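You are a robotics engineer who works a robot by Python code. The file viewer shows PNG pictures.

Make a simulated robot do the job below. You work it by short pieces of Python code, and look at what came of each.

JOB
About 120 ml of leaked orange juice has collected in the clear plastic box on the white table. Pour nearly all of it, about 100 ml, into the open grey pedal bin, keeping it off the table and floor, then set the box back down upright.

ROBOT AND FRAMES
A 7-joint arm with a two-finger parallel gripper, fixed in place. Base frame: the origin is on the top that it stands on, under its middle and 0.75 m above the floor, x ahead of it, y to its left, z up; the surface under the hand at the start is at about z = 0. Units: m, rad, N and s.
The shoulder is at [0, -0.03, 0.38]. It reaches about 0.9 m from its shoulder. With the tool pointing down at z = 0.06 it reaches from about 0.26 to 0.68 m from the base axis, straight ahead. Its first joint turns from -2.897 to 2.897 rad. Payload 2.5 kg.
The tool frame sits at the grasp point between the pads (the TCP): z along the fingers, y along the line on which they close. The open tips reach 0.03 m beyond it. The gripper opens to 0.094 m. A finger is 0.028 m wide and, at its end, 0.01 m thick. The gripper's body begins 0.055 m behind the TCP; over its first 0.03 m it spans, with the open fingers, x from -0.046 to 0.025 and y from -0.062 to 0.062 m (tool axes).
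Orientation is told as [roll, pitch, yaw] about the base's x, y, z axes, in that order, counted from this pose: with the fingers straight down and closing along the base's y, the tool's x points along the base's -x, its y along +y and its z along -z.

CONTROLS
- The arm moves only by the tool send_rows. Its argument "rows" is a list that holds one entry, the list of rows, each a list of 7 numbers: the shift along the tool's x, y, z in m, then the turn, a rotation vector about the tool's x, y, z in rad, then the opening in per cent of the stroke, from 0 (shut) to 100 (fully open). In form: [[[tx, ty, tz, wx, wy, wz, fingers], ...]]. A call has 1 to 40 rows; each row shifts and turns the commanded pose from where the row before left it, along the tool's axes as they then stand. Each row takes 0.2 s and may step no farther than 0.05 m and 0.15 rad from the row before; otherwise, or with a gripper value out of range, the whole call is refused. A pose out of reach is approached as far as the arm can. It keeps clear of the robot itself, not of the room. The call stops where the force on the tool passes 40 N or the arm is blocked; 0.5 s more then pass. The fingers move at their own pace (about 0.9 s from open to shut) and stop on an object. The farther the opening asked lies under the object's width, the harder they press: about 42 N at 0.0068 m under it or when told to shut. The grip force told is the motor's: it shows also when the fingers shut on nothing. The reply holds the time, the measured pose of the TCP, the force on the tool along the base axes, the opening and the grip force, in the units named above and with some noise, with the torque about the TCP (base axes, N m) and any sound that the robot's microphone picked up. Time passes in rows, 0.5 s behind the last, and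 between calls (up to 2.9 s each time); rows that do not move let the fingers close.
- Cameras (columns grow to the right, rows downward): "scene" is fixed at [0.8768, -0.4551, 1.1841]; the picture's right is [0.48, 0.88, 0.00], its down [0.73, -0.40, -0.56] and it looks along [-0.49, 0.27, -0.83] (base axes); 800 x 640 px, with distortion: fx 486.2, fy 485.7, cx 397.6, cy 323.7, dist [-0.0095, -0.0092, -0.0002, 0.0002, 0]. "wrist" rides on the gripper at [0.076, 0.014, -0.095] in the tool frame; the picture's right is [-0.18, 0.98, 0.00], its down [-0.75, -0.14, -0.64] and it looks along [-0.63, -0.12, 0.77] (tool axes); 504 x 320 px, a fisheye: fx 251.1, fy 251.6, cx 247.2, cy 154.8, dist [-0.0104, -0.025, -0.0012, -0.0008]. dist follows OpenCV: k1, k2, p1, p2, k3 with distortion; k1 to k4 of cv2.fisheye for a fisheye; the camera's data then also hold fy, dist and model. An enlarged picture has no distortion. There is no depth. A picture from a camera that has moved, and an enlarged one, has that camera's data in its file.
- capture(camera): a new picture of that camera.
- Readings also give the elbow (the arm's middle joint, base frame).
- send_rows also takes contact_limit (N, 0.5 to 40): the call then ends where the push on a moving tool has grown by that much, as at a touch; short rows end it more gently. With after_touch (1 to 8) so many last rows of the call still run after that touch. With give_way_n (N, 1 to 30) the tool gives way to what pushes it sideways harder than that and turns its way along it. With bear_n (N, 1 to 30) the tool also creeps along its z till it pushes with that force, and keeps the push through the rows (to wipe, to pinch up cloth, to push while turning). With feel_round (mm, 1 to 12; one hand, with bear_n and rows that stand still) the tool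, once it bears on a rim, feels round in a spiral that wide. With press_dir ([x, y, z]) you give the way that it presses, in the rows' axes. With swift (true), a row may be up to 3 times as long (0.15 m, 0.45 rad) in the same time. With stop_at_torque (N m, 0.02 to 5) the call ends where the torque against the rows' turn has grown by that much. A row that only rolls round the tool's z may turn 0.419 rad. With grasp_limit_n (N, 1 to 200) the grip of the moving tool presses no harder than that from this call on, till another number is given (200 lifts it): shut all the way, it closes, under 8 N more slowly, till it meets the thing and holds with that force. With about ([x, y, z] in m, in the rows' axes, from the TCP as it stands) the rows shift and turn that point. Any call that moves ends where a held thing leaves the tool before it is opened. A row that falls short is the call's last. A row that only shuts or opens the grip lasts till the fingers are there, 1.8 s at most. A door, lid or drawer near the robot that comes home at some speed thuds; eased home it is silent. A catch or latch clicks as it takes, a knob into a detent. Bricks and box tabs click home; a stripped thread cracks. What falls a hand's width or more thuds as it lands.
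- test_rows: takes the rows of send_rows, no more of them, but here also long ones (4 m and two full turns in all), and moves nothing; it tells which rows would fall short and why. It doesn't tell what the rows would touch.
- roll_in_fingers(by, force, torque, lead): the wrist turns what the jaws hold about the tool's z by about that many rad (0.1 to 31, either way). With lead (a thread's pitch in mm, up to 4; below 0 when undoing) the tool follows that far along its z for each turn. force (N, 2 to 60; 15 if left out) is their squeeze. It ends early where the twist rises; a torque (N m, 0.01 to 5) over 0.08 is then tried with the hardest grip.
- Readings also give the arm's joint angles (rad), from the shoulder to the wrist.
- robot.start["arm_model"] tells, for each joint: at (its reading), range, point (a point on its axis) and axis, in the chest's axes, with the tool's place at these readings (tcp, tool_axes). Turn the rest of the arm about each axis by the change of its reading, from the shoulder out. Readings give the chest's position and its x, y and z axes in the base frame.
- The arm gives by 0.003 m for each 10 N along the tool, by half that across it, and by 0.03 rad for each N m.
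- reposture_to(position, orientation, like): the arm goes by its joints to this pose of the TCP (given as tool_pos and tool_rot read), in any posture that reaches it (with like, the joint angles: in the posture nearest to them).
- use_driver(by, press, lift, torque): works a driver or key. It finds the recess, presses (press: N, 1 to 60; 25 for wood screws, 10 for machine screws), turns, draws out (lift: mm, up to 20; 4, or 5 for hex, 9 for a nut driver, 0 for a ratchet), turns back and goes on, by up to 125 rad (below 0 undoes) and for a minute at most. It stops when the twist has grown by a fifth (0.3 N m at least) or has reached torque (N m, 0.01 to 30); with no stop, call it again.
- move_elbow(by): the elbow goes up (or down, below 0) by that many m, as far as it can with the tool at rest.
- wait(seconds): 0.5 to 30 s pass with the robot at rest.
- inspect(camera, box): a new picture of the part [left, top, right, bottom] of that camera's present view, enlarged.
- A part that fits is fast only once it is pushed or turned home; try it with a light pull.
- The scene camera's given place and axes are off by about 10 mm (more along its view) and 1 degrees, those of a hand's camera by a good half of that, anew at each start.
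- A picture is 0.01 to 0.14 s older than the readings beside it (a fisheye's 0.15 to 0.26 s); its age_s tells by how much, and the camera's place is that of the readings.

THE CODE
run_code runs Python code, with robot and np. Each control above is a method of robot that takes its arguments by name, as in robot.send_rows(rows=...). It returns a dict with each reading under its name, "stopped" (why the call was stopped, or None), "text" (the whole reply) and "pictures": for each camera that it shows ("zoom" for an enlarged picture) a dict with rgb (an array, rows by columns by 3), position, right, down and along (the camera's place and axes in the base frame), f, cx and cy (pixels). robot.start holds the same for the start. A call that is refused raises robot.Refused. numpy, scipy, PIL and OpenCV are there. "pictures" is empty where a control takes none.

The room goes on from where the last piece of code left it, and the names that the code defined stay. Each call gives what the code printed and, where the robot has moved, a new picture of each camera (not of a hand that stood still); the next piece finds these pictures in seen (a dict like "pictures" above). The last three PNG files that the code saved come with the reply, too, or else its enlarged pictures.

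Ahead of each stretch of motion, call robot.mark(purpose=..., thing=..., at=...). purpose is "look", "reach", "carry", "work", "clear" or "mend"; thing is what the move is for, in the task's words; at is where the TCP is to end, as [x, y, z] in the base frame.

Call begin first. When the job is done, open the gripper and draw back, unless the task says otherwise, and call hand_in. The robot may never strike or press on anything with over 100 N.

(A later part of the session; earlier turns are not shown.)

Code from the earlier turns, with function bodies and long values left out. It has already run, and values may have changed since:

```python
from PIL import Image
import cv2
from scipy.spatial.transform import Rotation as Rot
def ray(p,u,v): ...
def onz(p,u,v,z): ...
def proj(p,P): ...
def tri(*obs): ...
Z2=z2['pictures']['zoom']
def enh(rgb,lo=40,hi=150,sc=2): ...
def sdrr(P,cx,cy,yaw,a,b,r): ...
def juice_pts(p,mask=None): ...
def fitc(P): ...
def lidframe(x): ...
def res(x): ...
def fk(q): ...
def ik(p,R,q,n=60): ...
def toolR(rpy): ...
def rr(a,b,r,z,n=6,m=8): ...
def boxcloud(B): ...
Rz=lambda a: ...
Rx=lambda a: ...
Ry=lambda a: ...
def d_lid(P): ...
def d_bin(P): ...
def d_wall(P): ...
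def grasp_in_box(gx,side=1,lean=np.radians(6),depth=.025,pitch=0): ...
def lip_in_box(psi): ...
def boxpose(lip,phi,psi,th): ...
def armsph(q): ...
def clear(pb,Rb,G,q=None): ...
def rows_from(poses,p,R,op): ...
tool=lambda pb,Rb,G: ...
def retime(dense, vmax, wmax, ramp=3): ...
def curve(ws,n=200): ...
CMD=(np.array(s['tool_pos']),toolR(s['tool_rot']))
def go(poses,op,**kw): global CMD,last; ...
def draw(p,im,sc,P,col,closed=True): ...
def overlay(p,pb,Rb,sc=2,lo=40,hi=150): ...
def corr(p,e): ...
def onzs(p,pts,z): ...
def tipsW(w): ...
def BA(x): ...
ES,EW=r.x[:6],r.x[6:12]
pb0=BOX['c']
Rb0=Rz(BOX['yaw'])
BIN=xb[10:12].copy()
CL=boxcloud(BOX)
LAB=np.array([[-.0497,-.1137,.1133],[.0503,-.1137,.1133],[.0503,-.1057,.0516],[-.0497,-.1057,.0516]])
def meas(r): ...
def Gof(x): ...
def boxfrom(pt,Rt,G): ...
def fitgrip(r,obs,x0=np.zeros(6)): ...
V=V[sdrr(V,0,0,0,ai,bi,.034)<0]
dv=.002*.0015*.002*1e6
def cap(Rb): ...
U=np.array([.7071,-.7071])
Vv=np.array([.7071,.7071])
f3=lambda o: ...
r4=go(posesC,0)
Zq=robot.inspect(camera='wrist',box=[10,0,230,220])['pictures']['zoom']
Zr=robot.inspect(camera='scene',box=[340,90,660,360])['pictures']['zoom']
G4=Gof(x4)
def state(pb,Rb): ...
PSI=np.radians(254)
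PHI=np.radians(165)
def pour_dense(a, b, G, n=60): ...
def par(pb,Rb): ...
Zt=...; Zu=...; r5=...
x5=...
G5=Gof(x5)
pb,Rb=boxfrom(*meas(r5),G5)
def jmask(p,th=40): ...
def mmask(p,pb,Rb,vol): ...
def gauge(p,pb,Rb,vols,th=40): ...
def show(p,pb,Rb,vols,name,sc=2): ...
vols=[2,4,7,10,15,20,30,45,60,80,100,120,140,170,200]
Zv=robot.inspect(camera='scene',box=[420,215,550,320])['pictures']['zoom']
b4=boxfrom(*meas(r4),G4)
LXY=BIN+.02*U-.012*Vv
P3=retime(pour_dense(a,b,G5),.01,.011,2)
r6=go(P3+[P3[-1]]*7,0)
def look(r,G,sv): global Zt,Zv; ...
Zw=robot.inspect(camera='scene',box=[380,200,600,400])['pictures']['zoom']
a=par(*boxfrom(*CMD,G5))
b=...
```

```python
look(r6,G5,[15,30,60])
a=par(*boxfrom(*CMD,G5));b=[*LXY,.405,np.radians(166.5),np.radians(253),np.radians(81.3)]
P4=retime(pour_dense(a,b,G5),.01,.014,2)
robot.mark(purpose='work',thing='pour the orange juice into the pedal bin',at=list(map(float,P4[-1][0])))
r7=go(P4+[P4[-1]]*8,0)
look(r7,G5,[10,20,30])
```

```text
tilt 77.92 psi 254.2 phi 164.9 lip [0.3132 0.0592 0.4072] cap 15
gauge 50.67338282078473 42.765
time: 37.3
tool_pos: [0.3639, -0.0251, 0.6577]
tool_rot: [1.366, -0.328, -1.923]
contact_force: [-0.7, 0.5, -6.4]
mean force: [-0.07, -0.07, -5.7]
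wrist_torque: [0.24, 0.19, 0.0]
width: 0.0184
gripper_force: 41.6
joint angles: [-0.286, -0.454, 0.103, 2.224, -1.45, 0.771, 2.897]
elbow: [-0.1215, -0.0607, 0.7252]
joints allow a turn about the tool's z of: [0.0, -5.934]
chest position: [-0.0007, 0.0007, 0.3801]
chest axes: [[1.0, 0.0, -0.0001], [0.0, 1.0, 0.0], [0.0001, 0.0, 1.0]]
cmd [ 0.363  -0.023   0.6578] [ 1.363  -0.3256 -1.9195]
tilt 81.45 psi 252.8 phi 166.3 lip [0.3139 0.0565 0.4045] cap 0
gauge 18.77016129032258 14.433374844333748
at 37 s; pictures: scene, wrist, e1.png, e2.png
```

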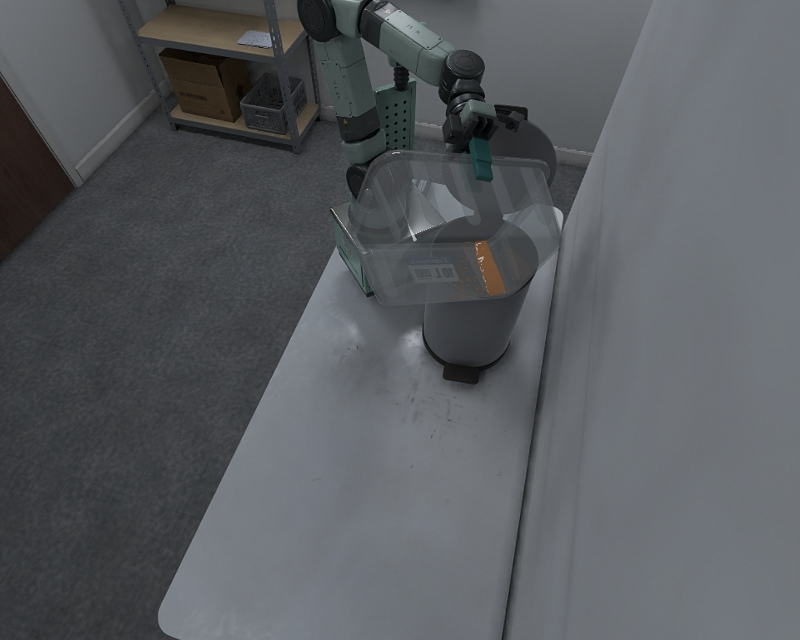

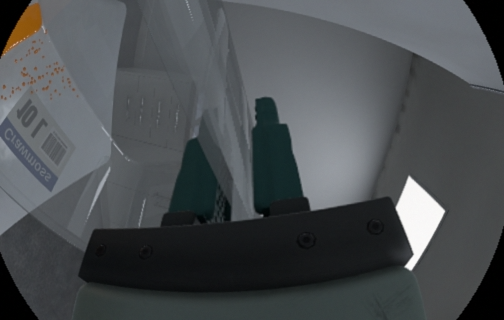

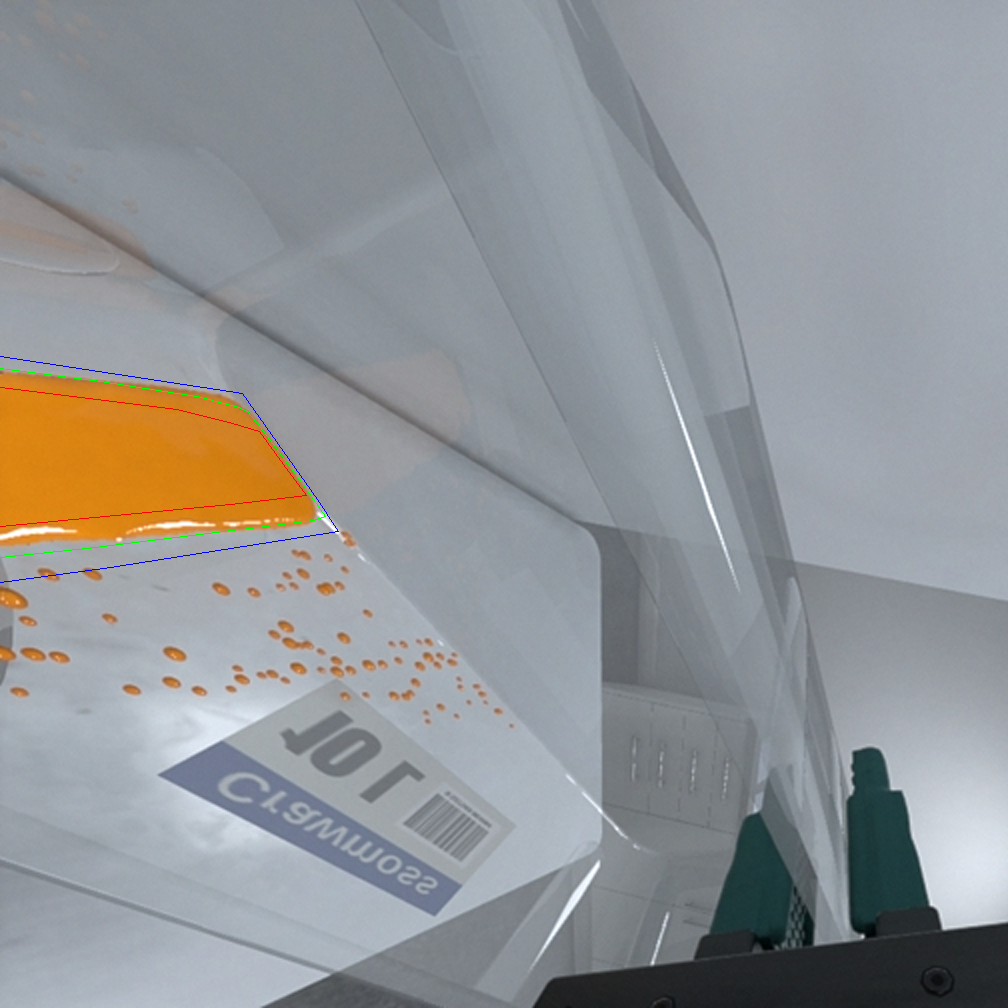

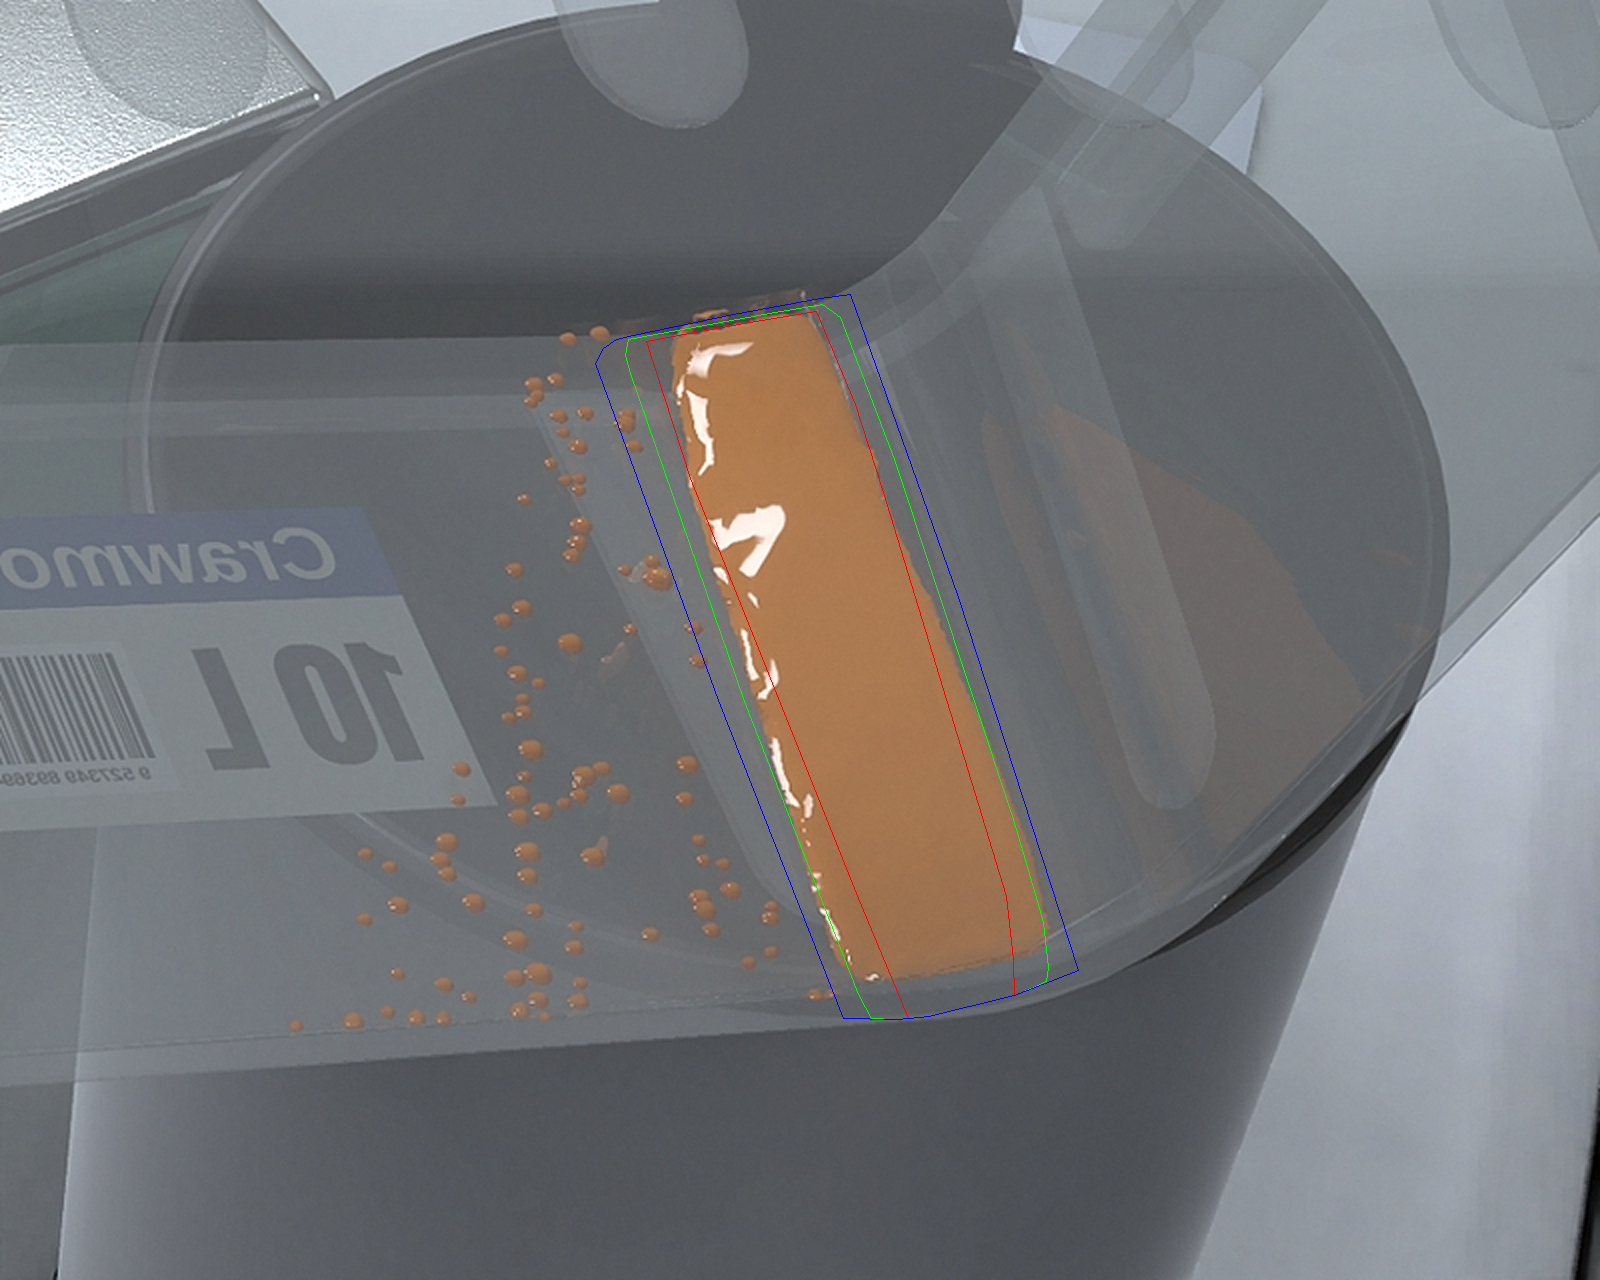

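```python
a=par(*boxfrom(*CMD,G5));b=[*LXY,.47,np.radians(162),np.radians(252),np.radians(55)]
P5=retime(pour_dense(a,b,G5),.02,.045,3)
print(len(P5),[f3(clear(*boxfrom(*p,G5),G5)[0]) for p in P5[::4]+P5[-1:]])
robot.mark(purpose='work',thing='pour the orange juice into the pedal bin',at=list(map(float,P5[-1][0])))
r8=go(P5+[P5[-1]]*4,0)
look(r8,G5,[10,15,20])
```

```text
14 [{'bw': 0.092, 'bb': 0.051, 'bl': 0.127, 'gl': 0.052, 'gw': 0.187}, {'bw': 0.085, 'bb': 0.055, 'bl': 0.13, 'gl': 0.088, 'gw': 0.167}, {'bw': 0.079, 'bb': 0.057, 'bl': 0.133, 'gl': 0.138, 'gw': 0.145}, {'bw': 0.077, 'bb': 0.056, 'bl': 0.134, 'gl': 0.181, 'gw': 0.129}, {'bw': 0.077, 'bb': 0.056, 'bl': 0.134, 'gl': 0.183, 'gw': 0.129}]
time: 41.0
tool_pos: [0.4596, -0.057, 0.6678]
tool_rot: [0.88, -0.355, -1.825]
contact_force: [0.3, 0.1, -6.1]
mean force: [0.12, -0.16, -5.36]
wrist_torque: [0.12, -0.14, 0.01]
width: 0.0184
gripper_force: 42.5
joint angles: [-0.356, -0.105, -0.159, 1.656, -0.737, 0.946, 2.091]
elbow: [0.0021, -0.0364, 0.7459]
joints allow a turn about the tool's z of: [0.873, -5.061]
chest position: [-0.0007, 0.0007, 0.3801]
chest axes: [[1.0, 0.0, -0.0001], [0.0, 1.0, 0.0], [0.0001, 0.0, 1.0]]
cmd [ 0.458  -0.0556  0.6672] [ 0.8762 -0.3549 -1.826 ]
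tilt 55.21 psi 252.0 phi 162.1 lip [0.3143 0.0572 0.47  ] cap 711
gauge 10.487804878048781 10.94478527607362
at 41 s; pictures: scene, wrist, e1.png, e2.png
```

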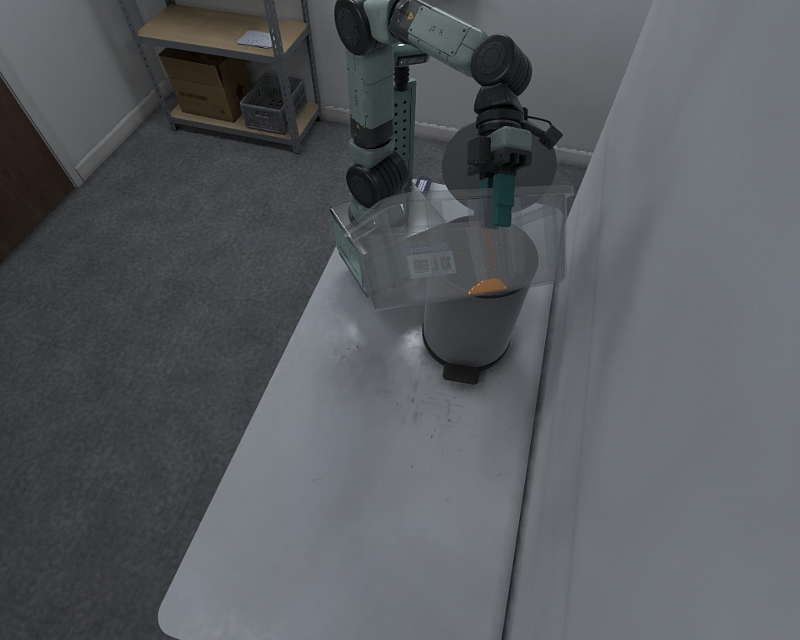

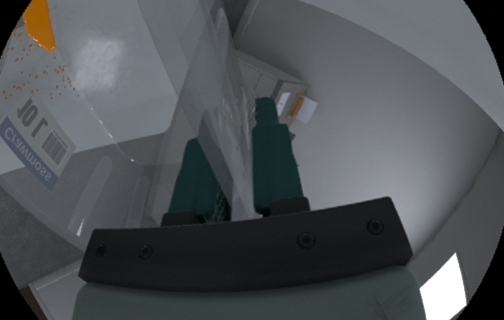

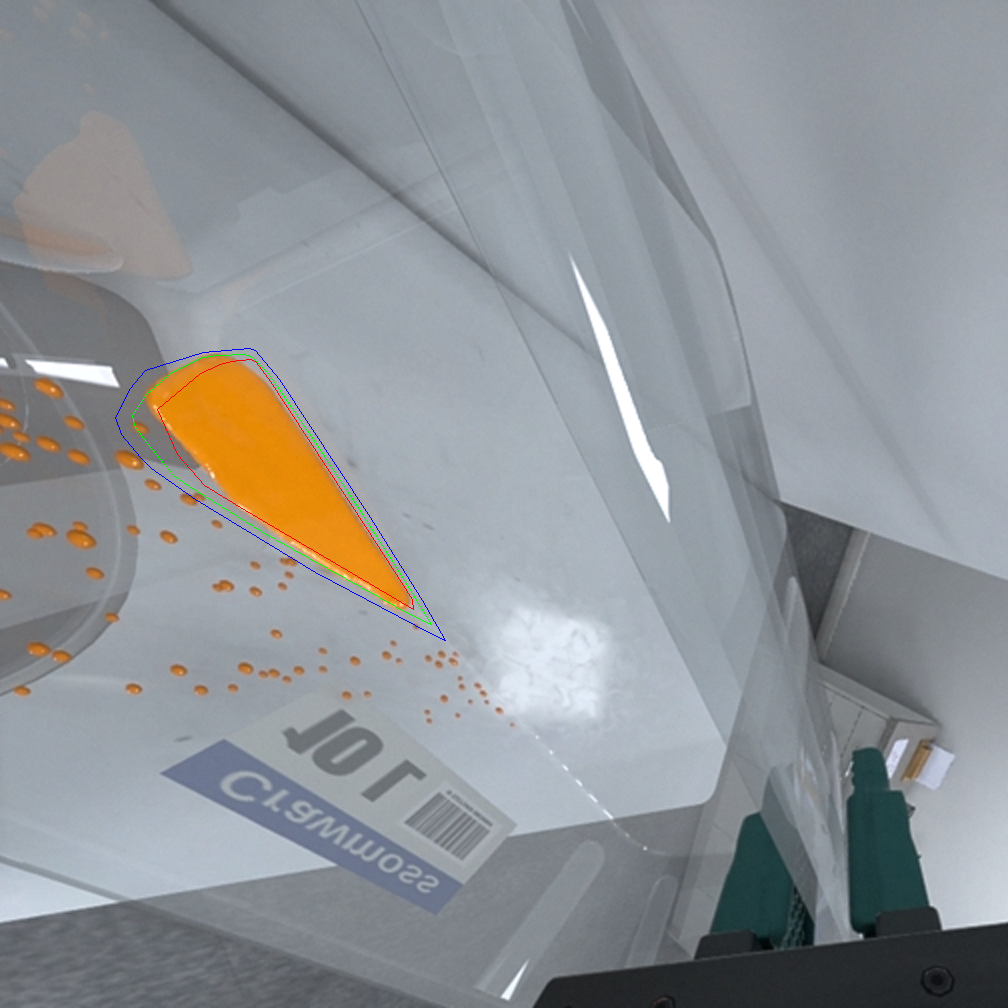

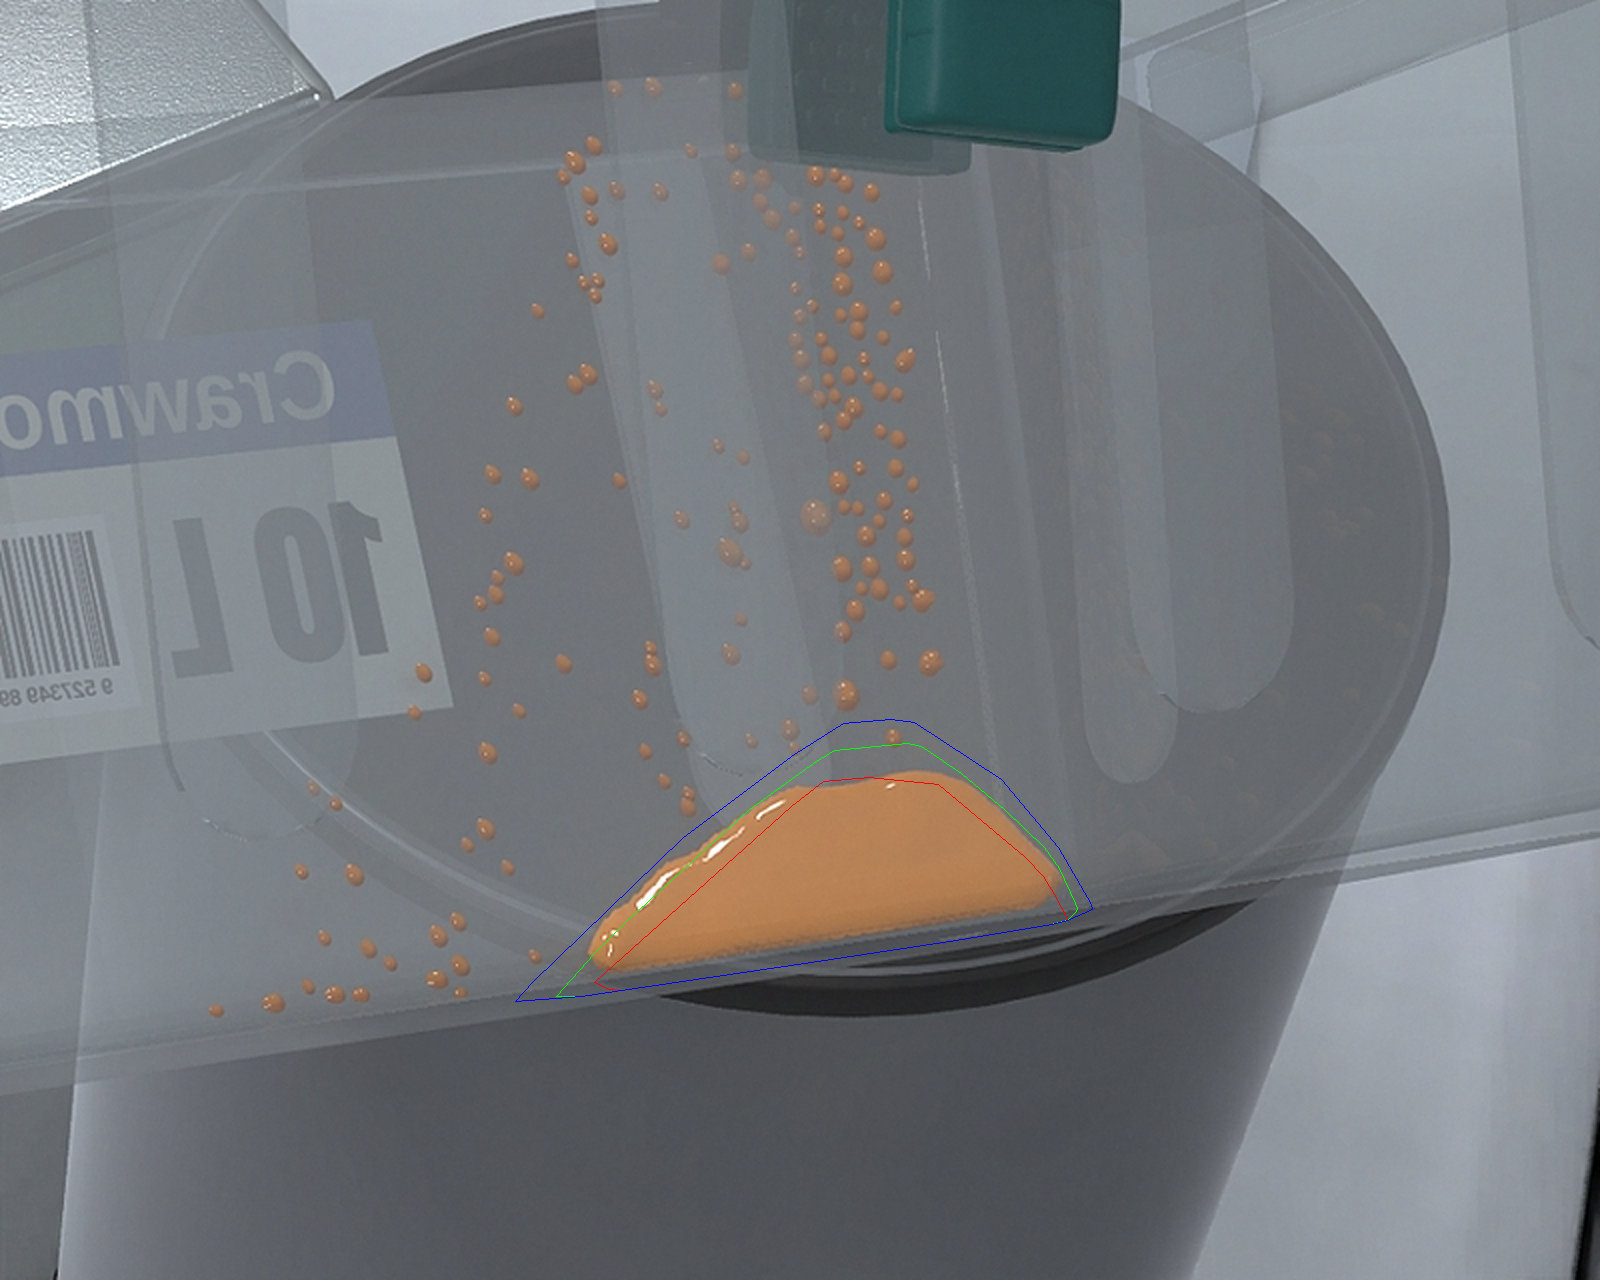

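```python
xs=x5.copy();xs[3:]=(Rot.from_rotvec(x5[3:])*Rot.from_rotvec([np.radians(15),0,0])).as_rotvec();G5s=Gof(xs)
xm=x5.copy();xm[3:]=(Rot.from_rotvec(x5[3:])*Rot.from_rotvec([np.radians(4),0,0])).as_rotvec();G5m=Gof(xm)
ws=[CMD,tool(*boxpose([.31,-.19,.49],np.radians(175),np.radians(250),np.radians(33)),G5),
 tool(*boxpose([.285,-.42,.37],np.radians(203),np.radians(250),np.radians(10)),G5),
 tool(pb0+[0,0,.075],Rb0,G5m)]
P6=retime(curve(ws),.032,.06,4);print(len(P6))
q=np.array(r8['joint angles']);m={}
for p_,R_ in P6:
    q,e=ik(p_,R_,q)
    for Gx in (G5,G5s):
        bb=boxfrom(p_,R_,Gx);o=clear(*bb,Gx,q)[0];o['z']=(CL@bb[1].T+bb[0])[:,2].min()
        for k in o:m[k]=min(m.get(k,9),o[k])
print(f3(m))
t=robot.test_rows(rows=[rows_from(P6,*CMD,0)])['text'];print(t)
if 'every row is in reach' in t and min(m.values())>.025:
    robot.mark(purpose='carry',thing='clear plastic box',at=list(map(float,tool(pb0,Rb0,G5m)[0])))
    r9=go(P6,0)
    pb,Rb=boxfrom(*meas(r9),G5)
    Zn=robot.inspect(camera='wrist',box=[10,0,230,220])['pictures']['zoom']
    Image.fromarray(overlay(corr(Zn,EW),pb,Rb)).save('e1.png')
    Zo=robot.inspect(camera='scene',box=[160,340,400,580])['pictures']['zoom']
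    Image.fromarray(overlay(corr(Zo,ES),pb,Rb)).save('e2.png')
```

```text
29
{'bw': 0.056, 'bb': 0.057, 'bl': 0.137, 'gl': 0.187, 'gw': 0.13, 'al': 0.07, 'ab': 0.121, 'z': 0.036}
every row is in reach
time: 48.1
tool_pos: [0.5251, -0.4052, 0.1996]
tool_rot: [-0.164, -0.151, -0.596]
contact_force: [0.2, 0.8, -5.5]
wrist_torque: [0.56, -0.4, -0.01]
width: 0.019
gripper_force: 42.2
joint angles: [0.415, 1.004, -0.288, 1.185, 0.094, 0.827, -0.003]
elbow: [0.2931, -0.1707, 0.5464]
joints allow a turn about the tool's z of: [3.491, -3.491]
chest position: [-0.0007, 0.0007, 0.3801]
chest axes: [[1.0, 0.0, -0.0001], [0.0, 1.0, 0.0001], [0.0001, -0.0001, 1.0]]
cmd [ 0.5244 -0.4056  0.1997] [-0.1693 -0.1535 -0.5957]
at 49 s; pictures: scene, wrist, e1.png, e2.png
```

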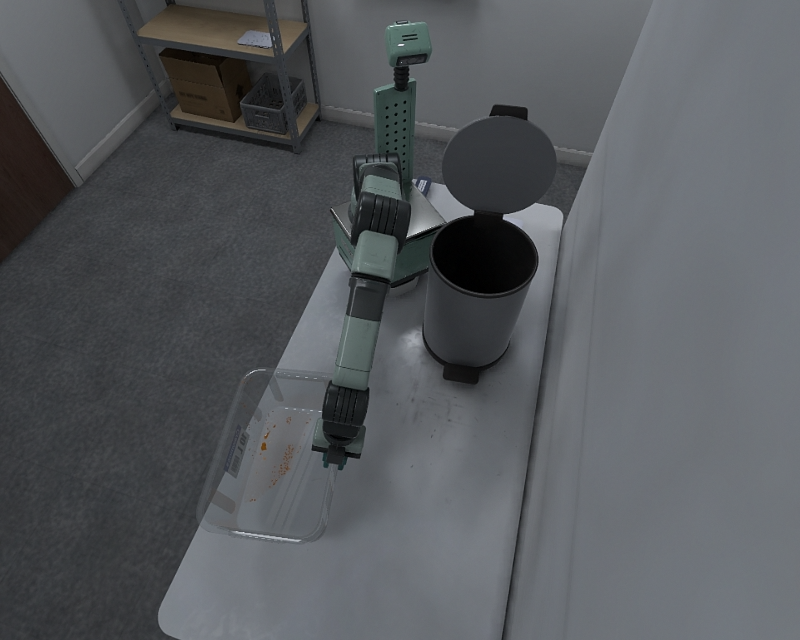

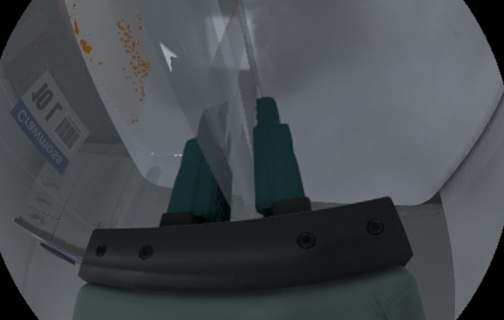

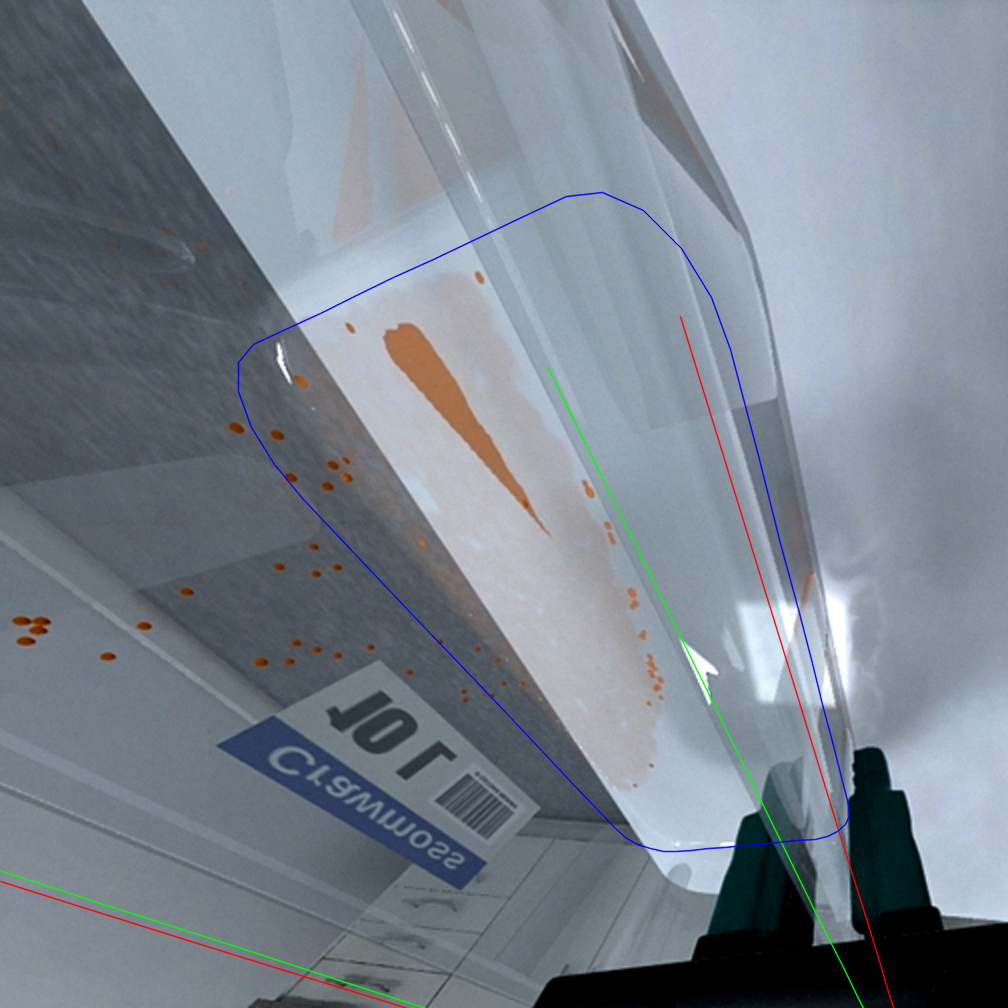

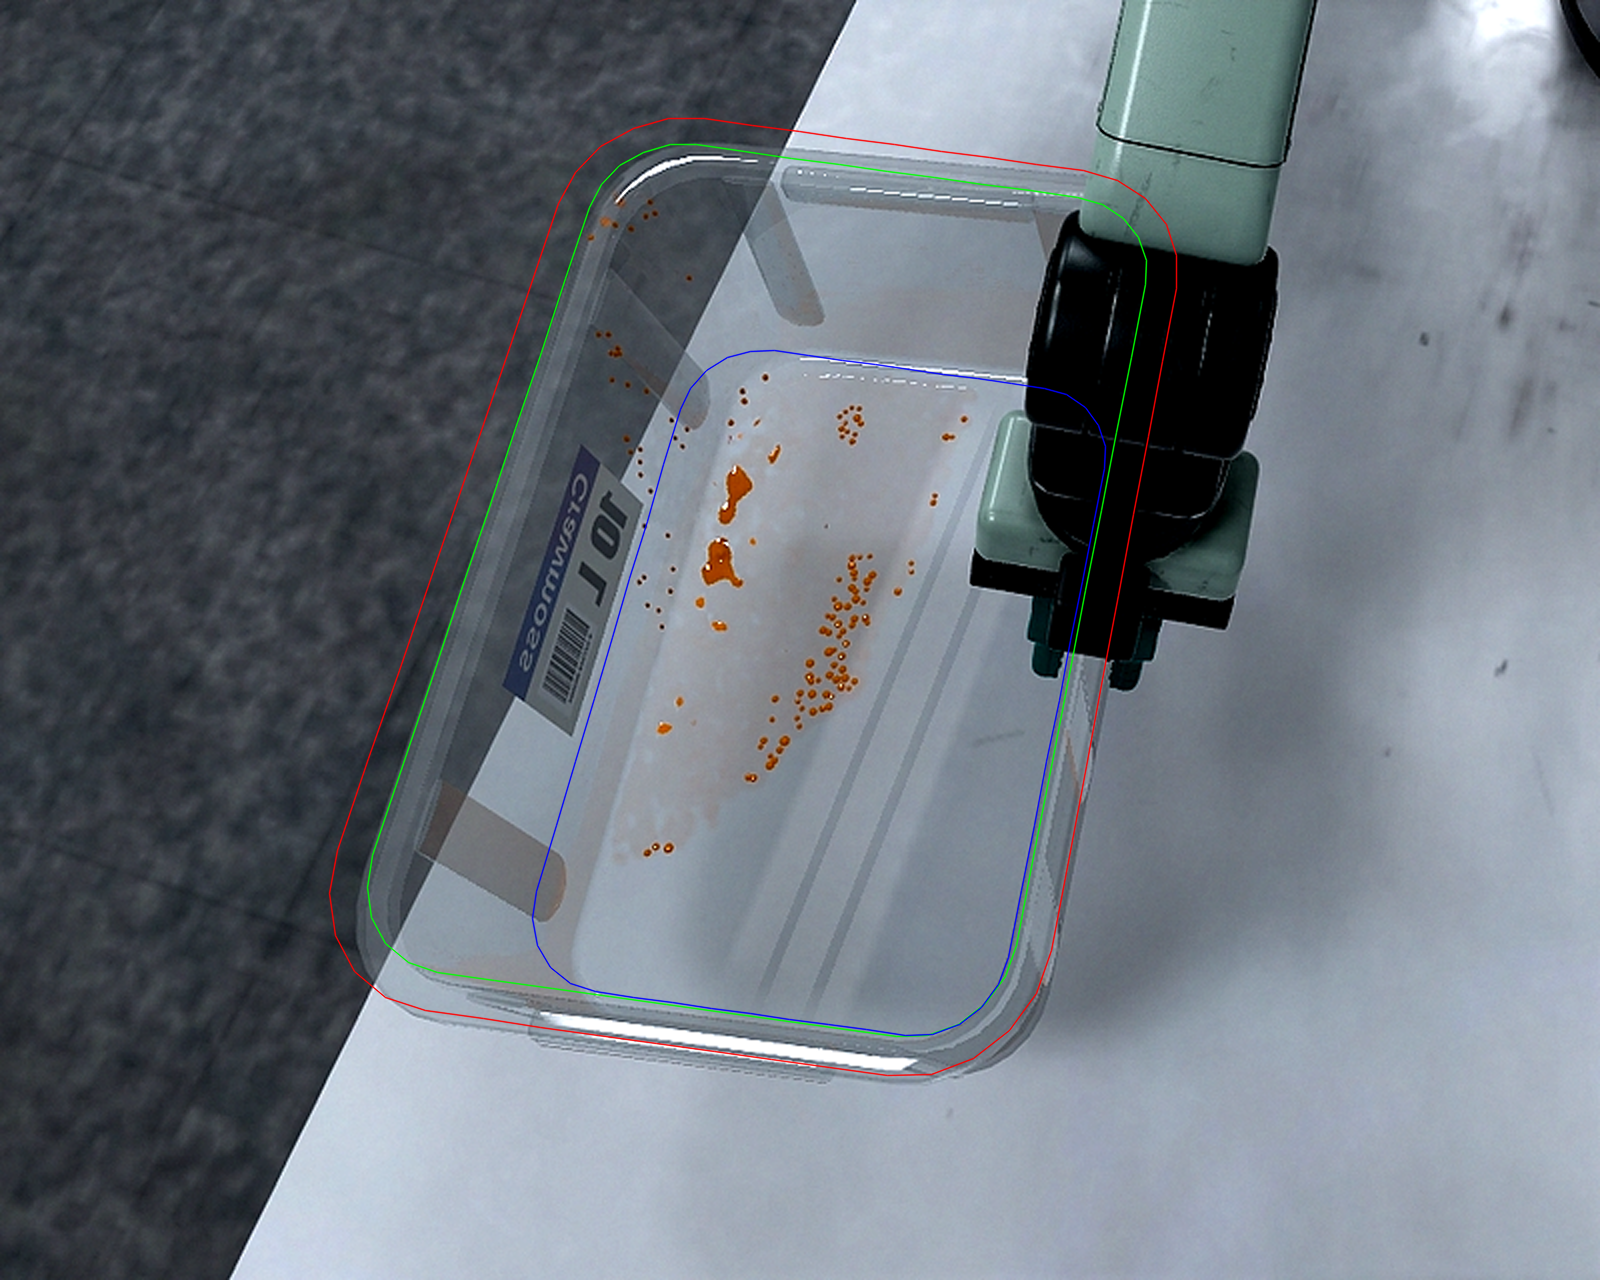

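```python
x9=fitgrip(r9,[(corr(Zn,EW),LAB,np.array([(216,745),(461,891),(541,808),(380,659)])/2,.001),(corr(Zo,ES),LAB,np.array([(582,444),(502,686),(573,737),(644,499)])/2,.002)])
G9=Gof(x9);pb,Rb=boxfrom(*meas(r9),G9);state(pb,Rb);print(pb)
pd,Rd=tool(pb0,Rb0,G9);print(pd)
robot.mark(purpose='carry',thing='clear plastic box',at=list(map(float,pd)))
P7=retime(curve([CMD,(pd+[0,0,.012],Rd)]),.016,.03,2)[:-1]+[(pd+[0,0,z],Rd) for z in (.010,.006,.003,.0005,-.0015)]
r10=go(P7+[P7[-1]]*2,0)
Zm=robot.inspect(camera='scene',box=[180,360,380,570])['pictures']['zoom']
Image.fromarray(overlay(corr(Zm,ES),pb0,Rb0)).save('e2.png')
```

```text
shift [0.0035 0.0042 0.0032] deg [ 2.871   9.0668 -2.2449] res 1.9835765695100094
tilt 0.8 psi 303.9 phi -92.5 lip [ 0.5123 -0.6675  0.228 ] cap 4631
[ 0.4582 -0.4915  0.0765]
[ 0.5205 -0.4082  0.1219]
time: 51.4
tool_pos: [0.5228, -0.4082, 0.1237]
tool_rot: [-0.183, -0.16, -0.577]
contact_force: [-0.2, 1.9, 2.6]
mean force: [0.16, 1.58, 2.91]
wrist_torque: [0.16, -0.1, -0.03]
width: 0.0189
gripper_force: 41.8
joint angles: [0.422, 1.127, -0.278, 1.185, 0.091, 0.695, 0.0]
elbow: [0.3111, -0.1796, 0.5046]
joints allow a turn about the tool's z of: [3.491, -3.491]
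chest position: [-0.0007, 0.0007, 0.3801]
chest axes: [[1.0, 0.0, 0.0001], [0.0, 1.0, 0.0], [-0.0001, 0.0, 1.0]]
cmd [ 0.5205 -0.4082  0.1204] [-0.1761 -0.1583 -0.5785]
at 51 s; pictures: scene, wrist, e2.png
```

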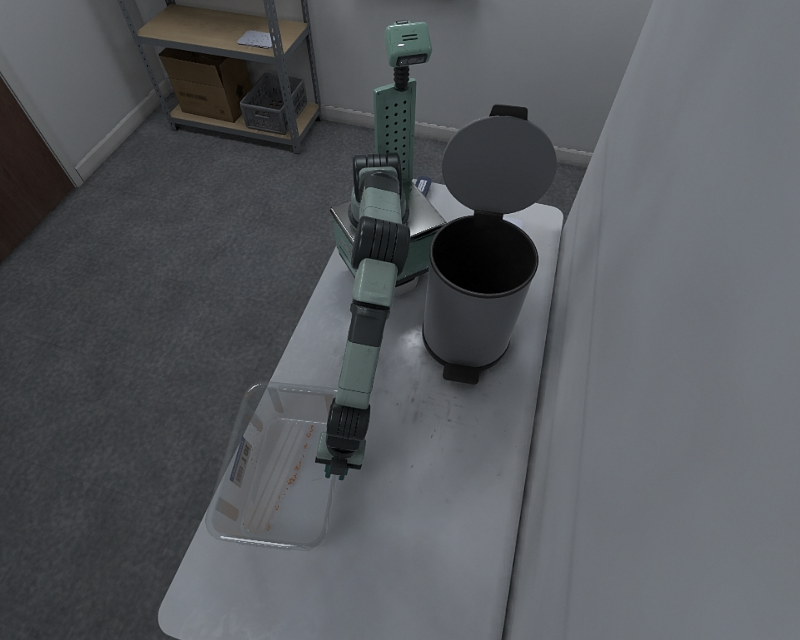

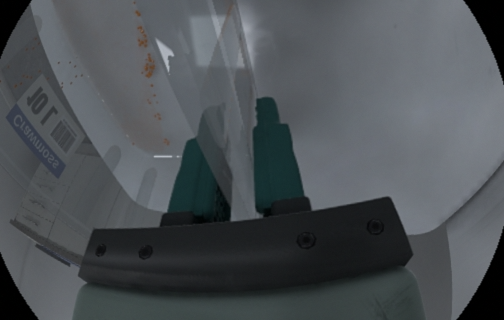

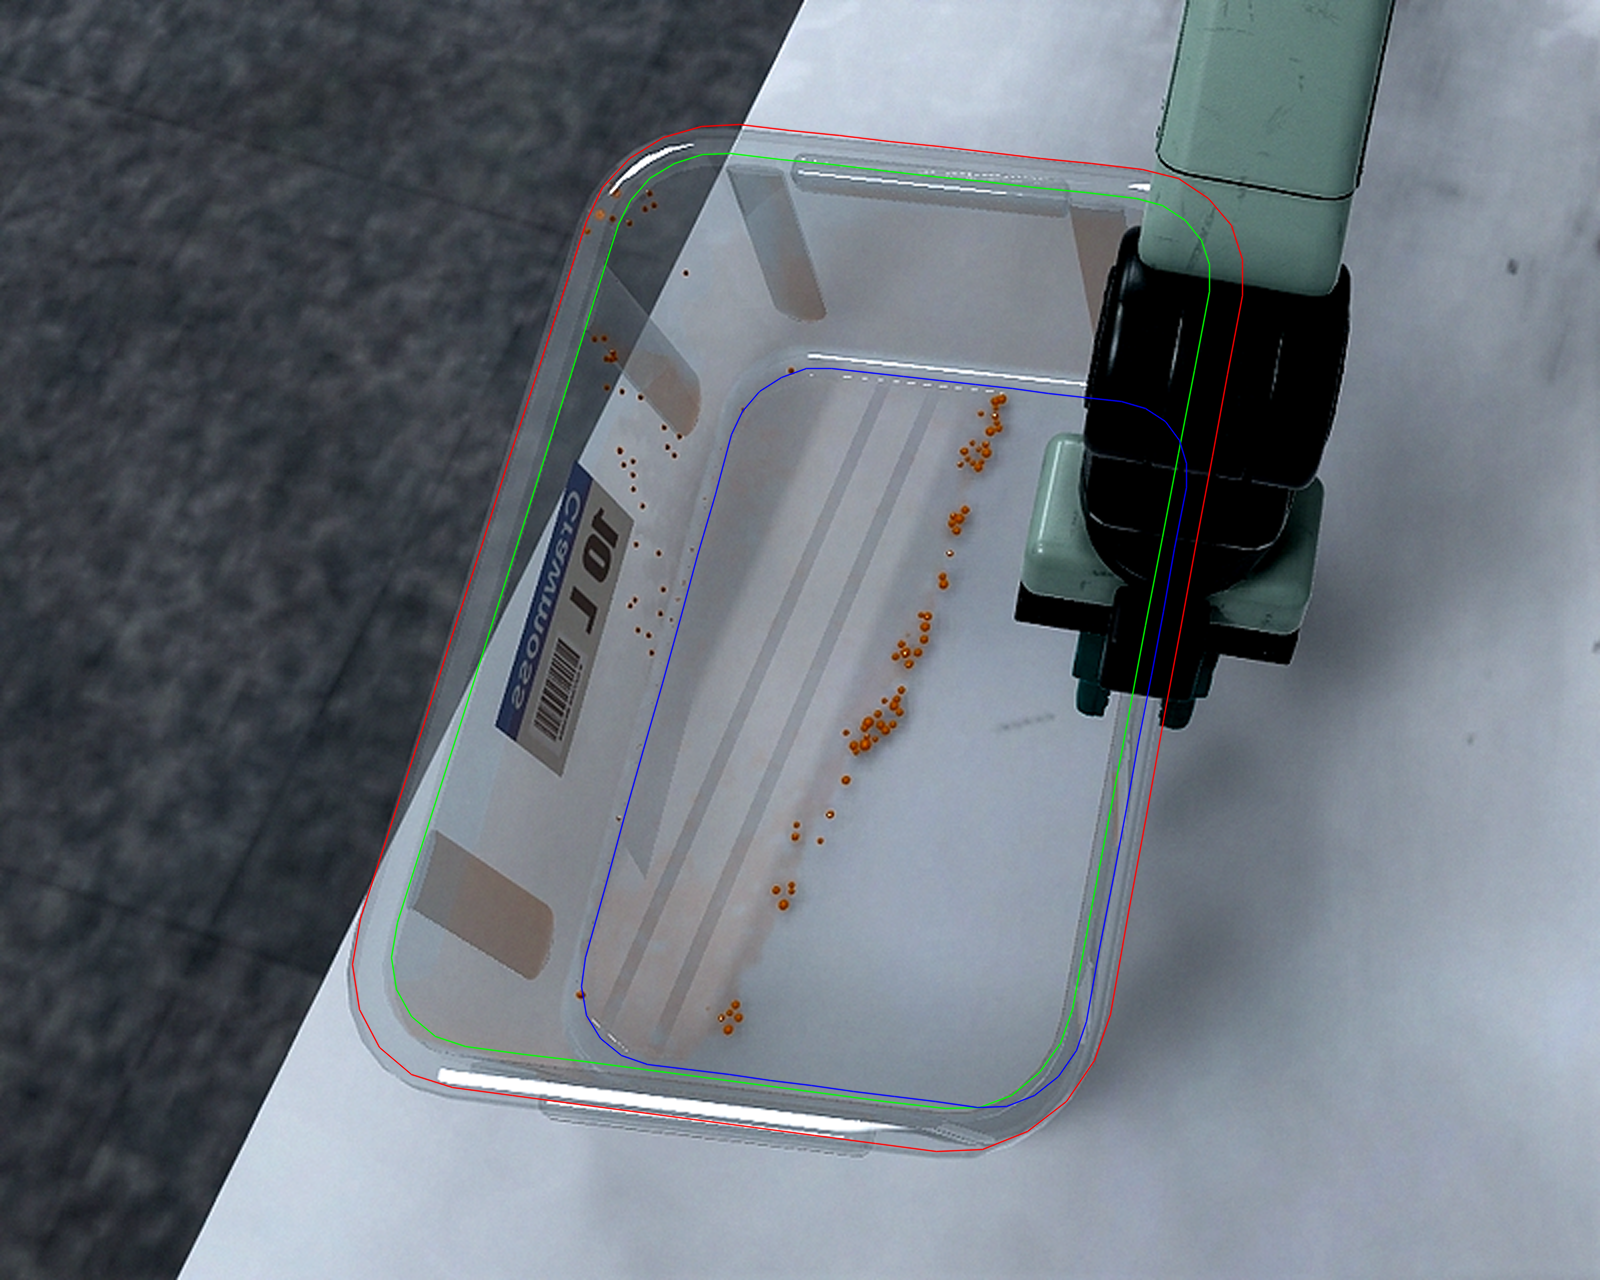

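```python
end=CMD[0]-Rd[:,2]*.19
robot.mark(purpose='clear',thing='clear plastic box',at=list(map(float,end)))
P8=retime(curve([CMD,(end,Rd)]),.03,.05,2)
r11=go([CMD]+P8,[65]+list(np.minimum(100,np.linspace(70,120,len(P8)))))
Zm=robot.inspect(camera='scene',box=[180,360,380,570])['pictures']['zoom']
Image.fromarray(enh(Zm['rgb'],20,160,1)).save('e1.png')
Ze2=robot.inspect(camera='scene',box=[380,80,600,400])['pictures']['zoom']
Image.fromarray(np.hstack([enh(Z2['rgb'],0,160,1),enh(Ze2['rgb'],0,160,1)])).save('e2.png')
Zx=robot.inspect(camera='scene',box=[180,240,560,520])['pictures']['zoom']
Image.fromarray(enh(Zx['rgb'],10,160,2)).save('e3.png')
```

```text
time: 54.7
tool_pos: [0.5159, -0.3645, 0.3057]
tool_rot: [-0.178, -0.159, -0.578]
contact_force: [-0.8, 0.2, -0.3]
wrist_torque: [0.0, 0.0, -0.02]
width: 0.094
gripper_force: 0.1
joint angles: [0.333, 0.778, -0.316, 1.288, 0.047, 0.949, 0.021]
elbow: [0.2644, -0.135, 0.614]
joints allow a turn about the tool's z of: [3.491, -3.491]
chest position: [-0.0007, 0.0007, 0.3801]
chest axes: [[1.0, 0.0, 0.0], [0.0, 1.0, 0.0], [0.0, 0.0, 1.0]]
cmd [ 0.514  -0.3642  0.3051] [-0.1761 -0.1583 -0.5785]
at 55 s; pictures: scene, wrist, e1.png, e2.png, e3.png
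```

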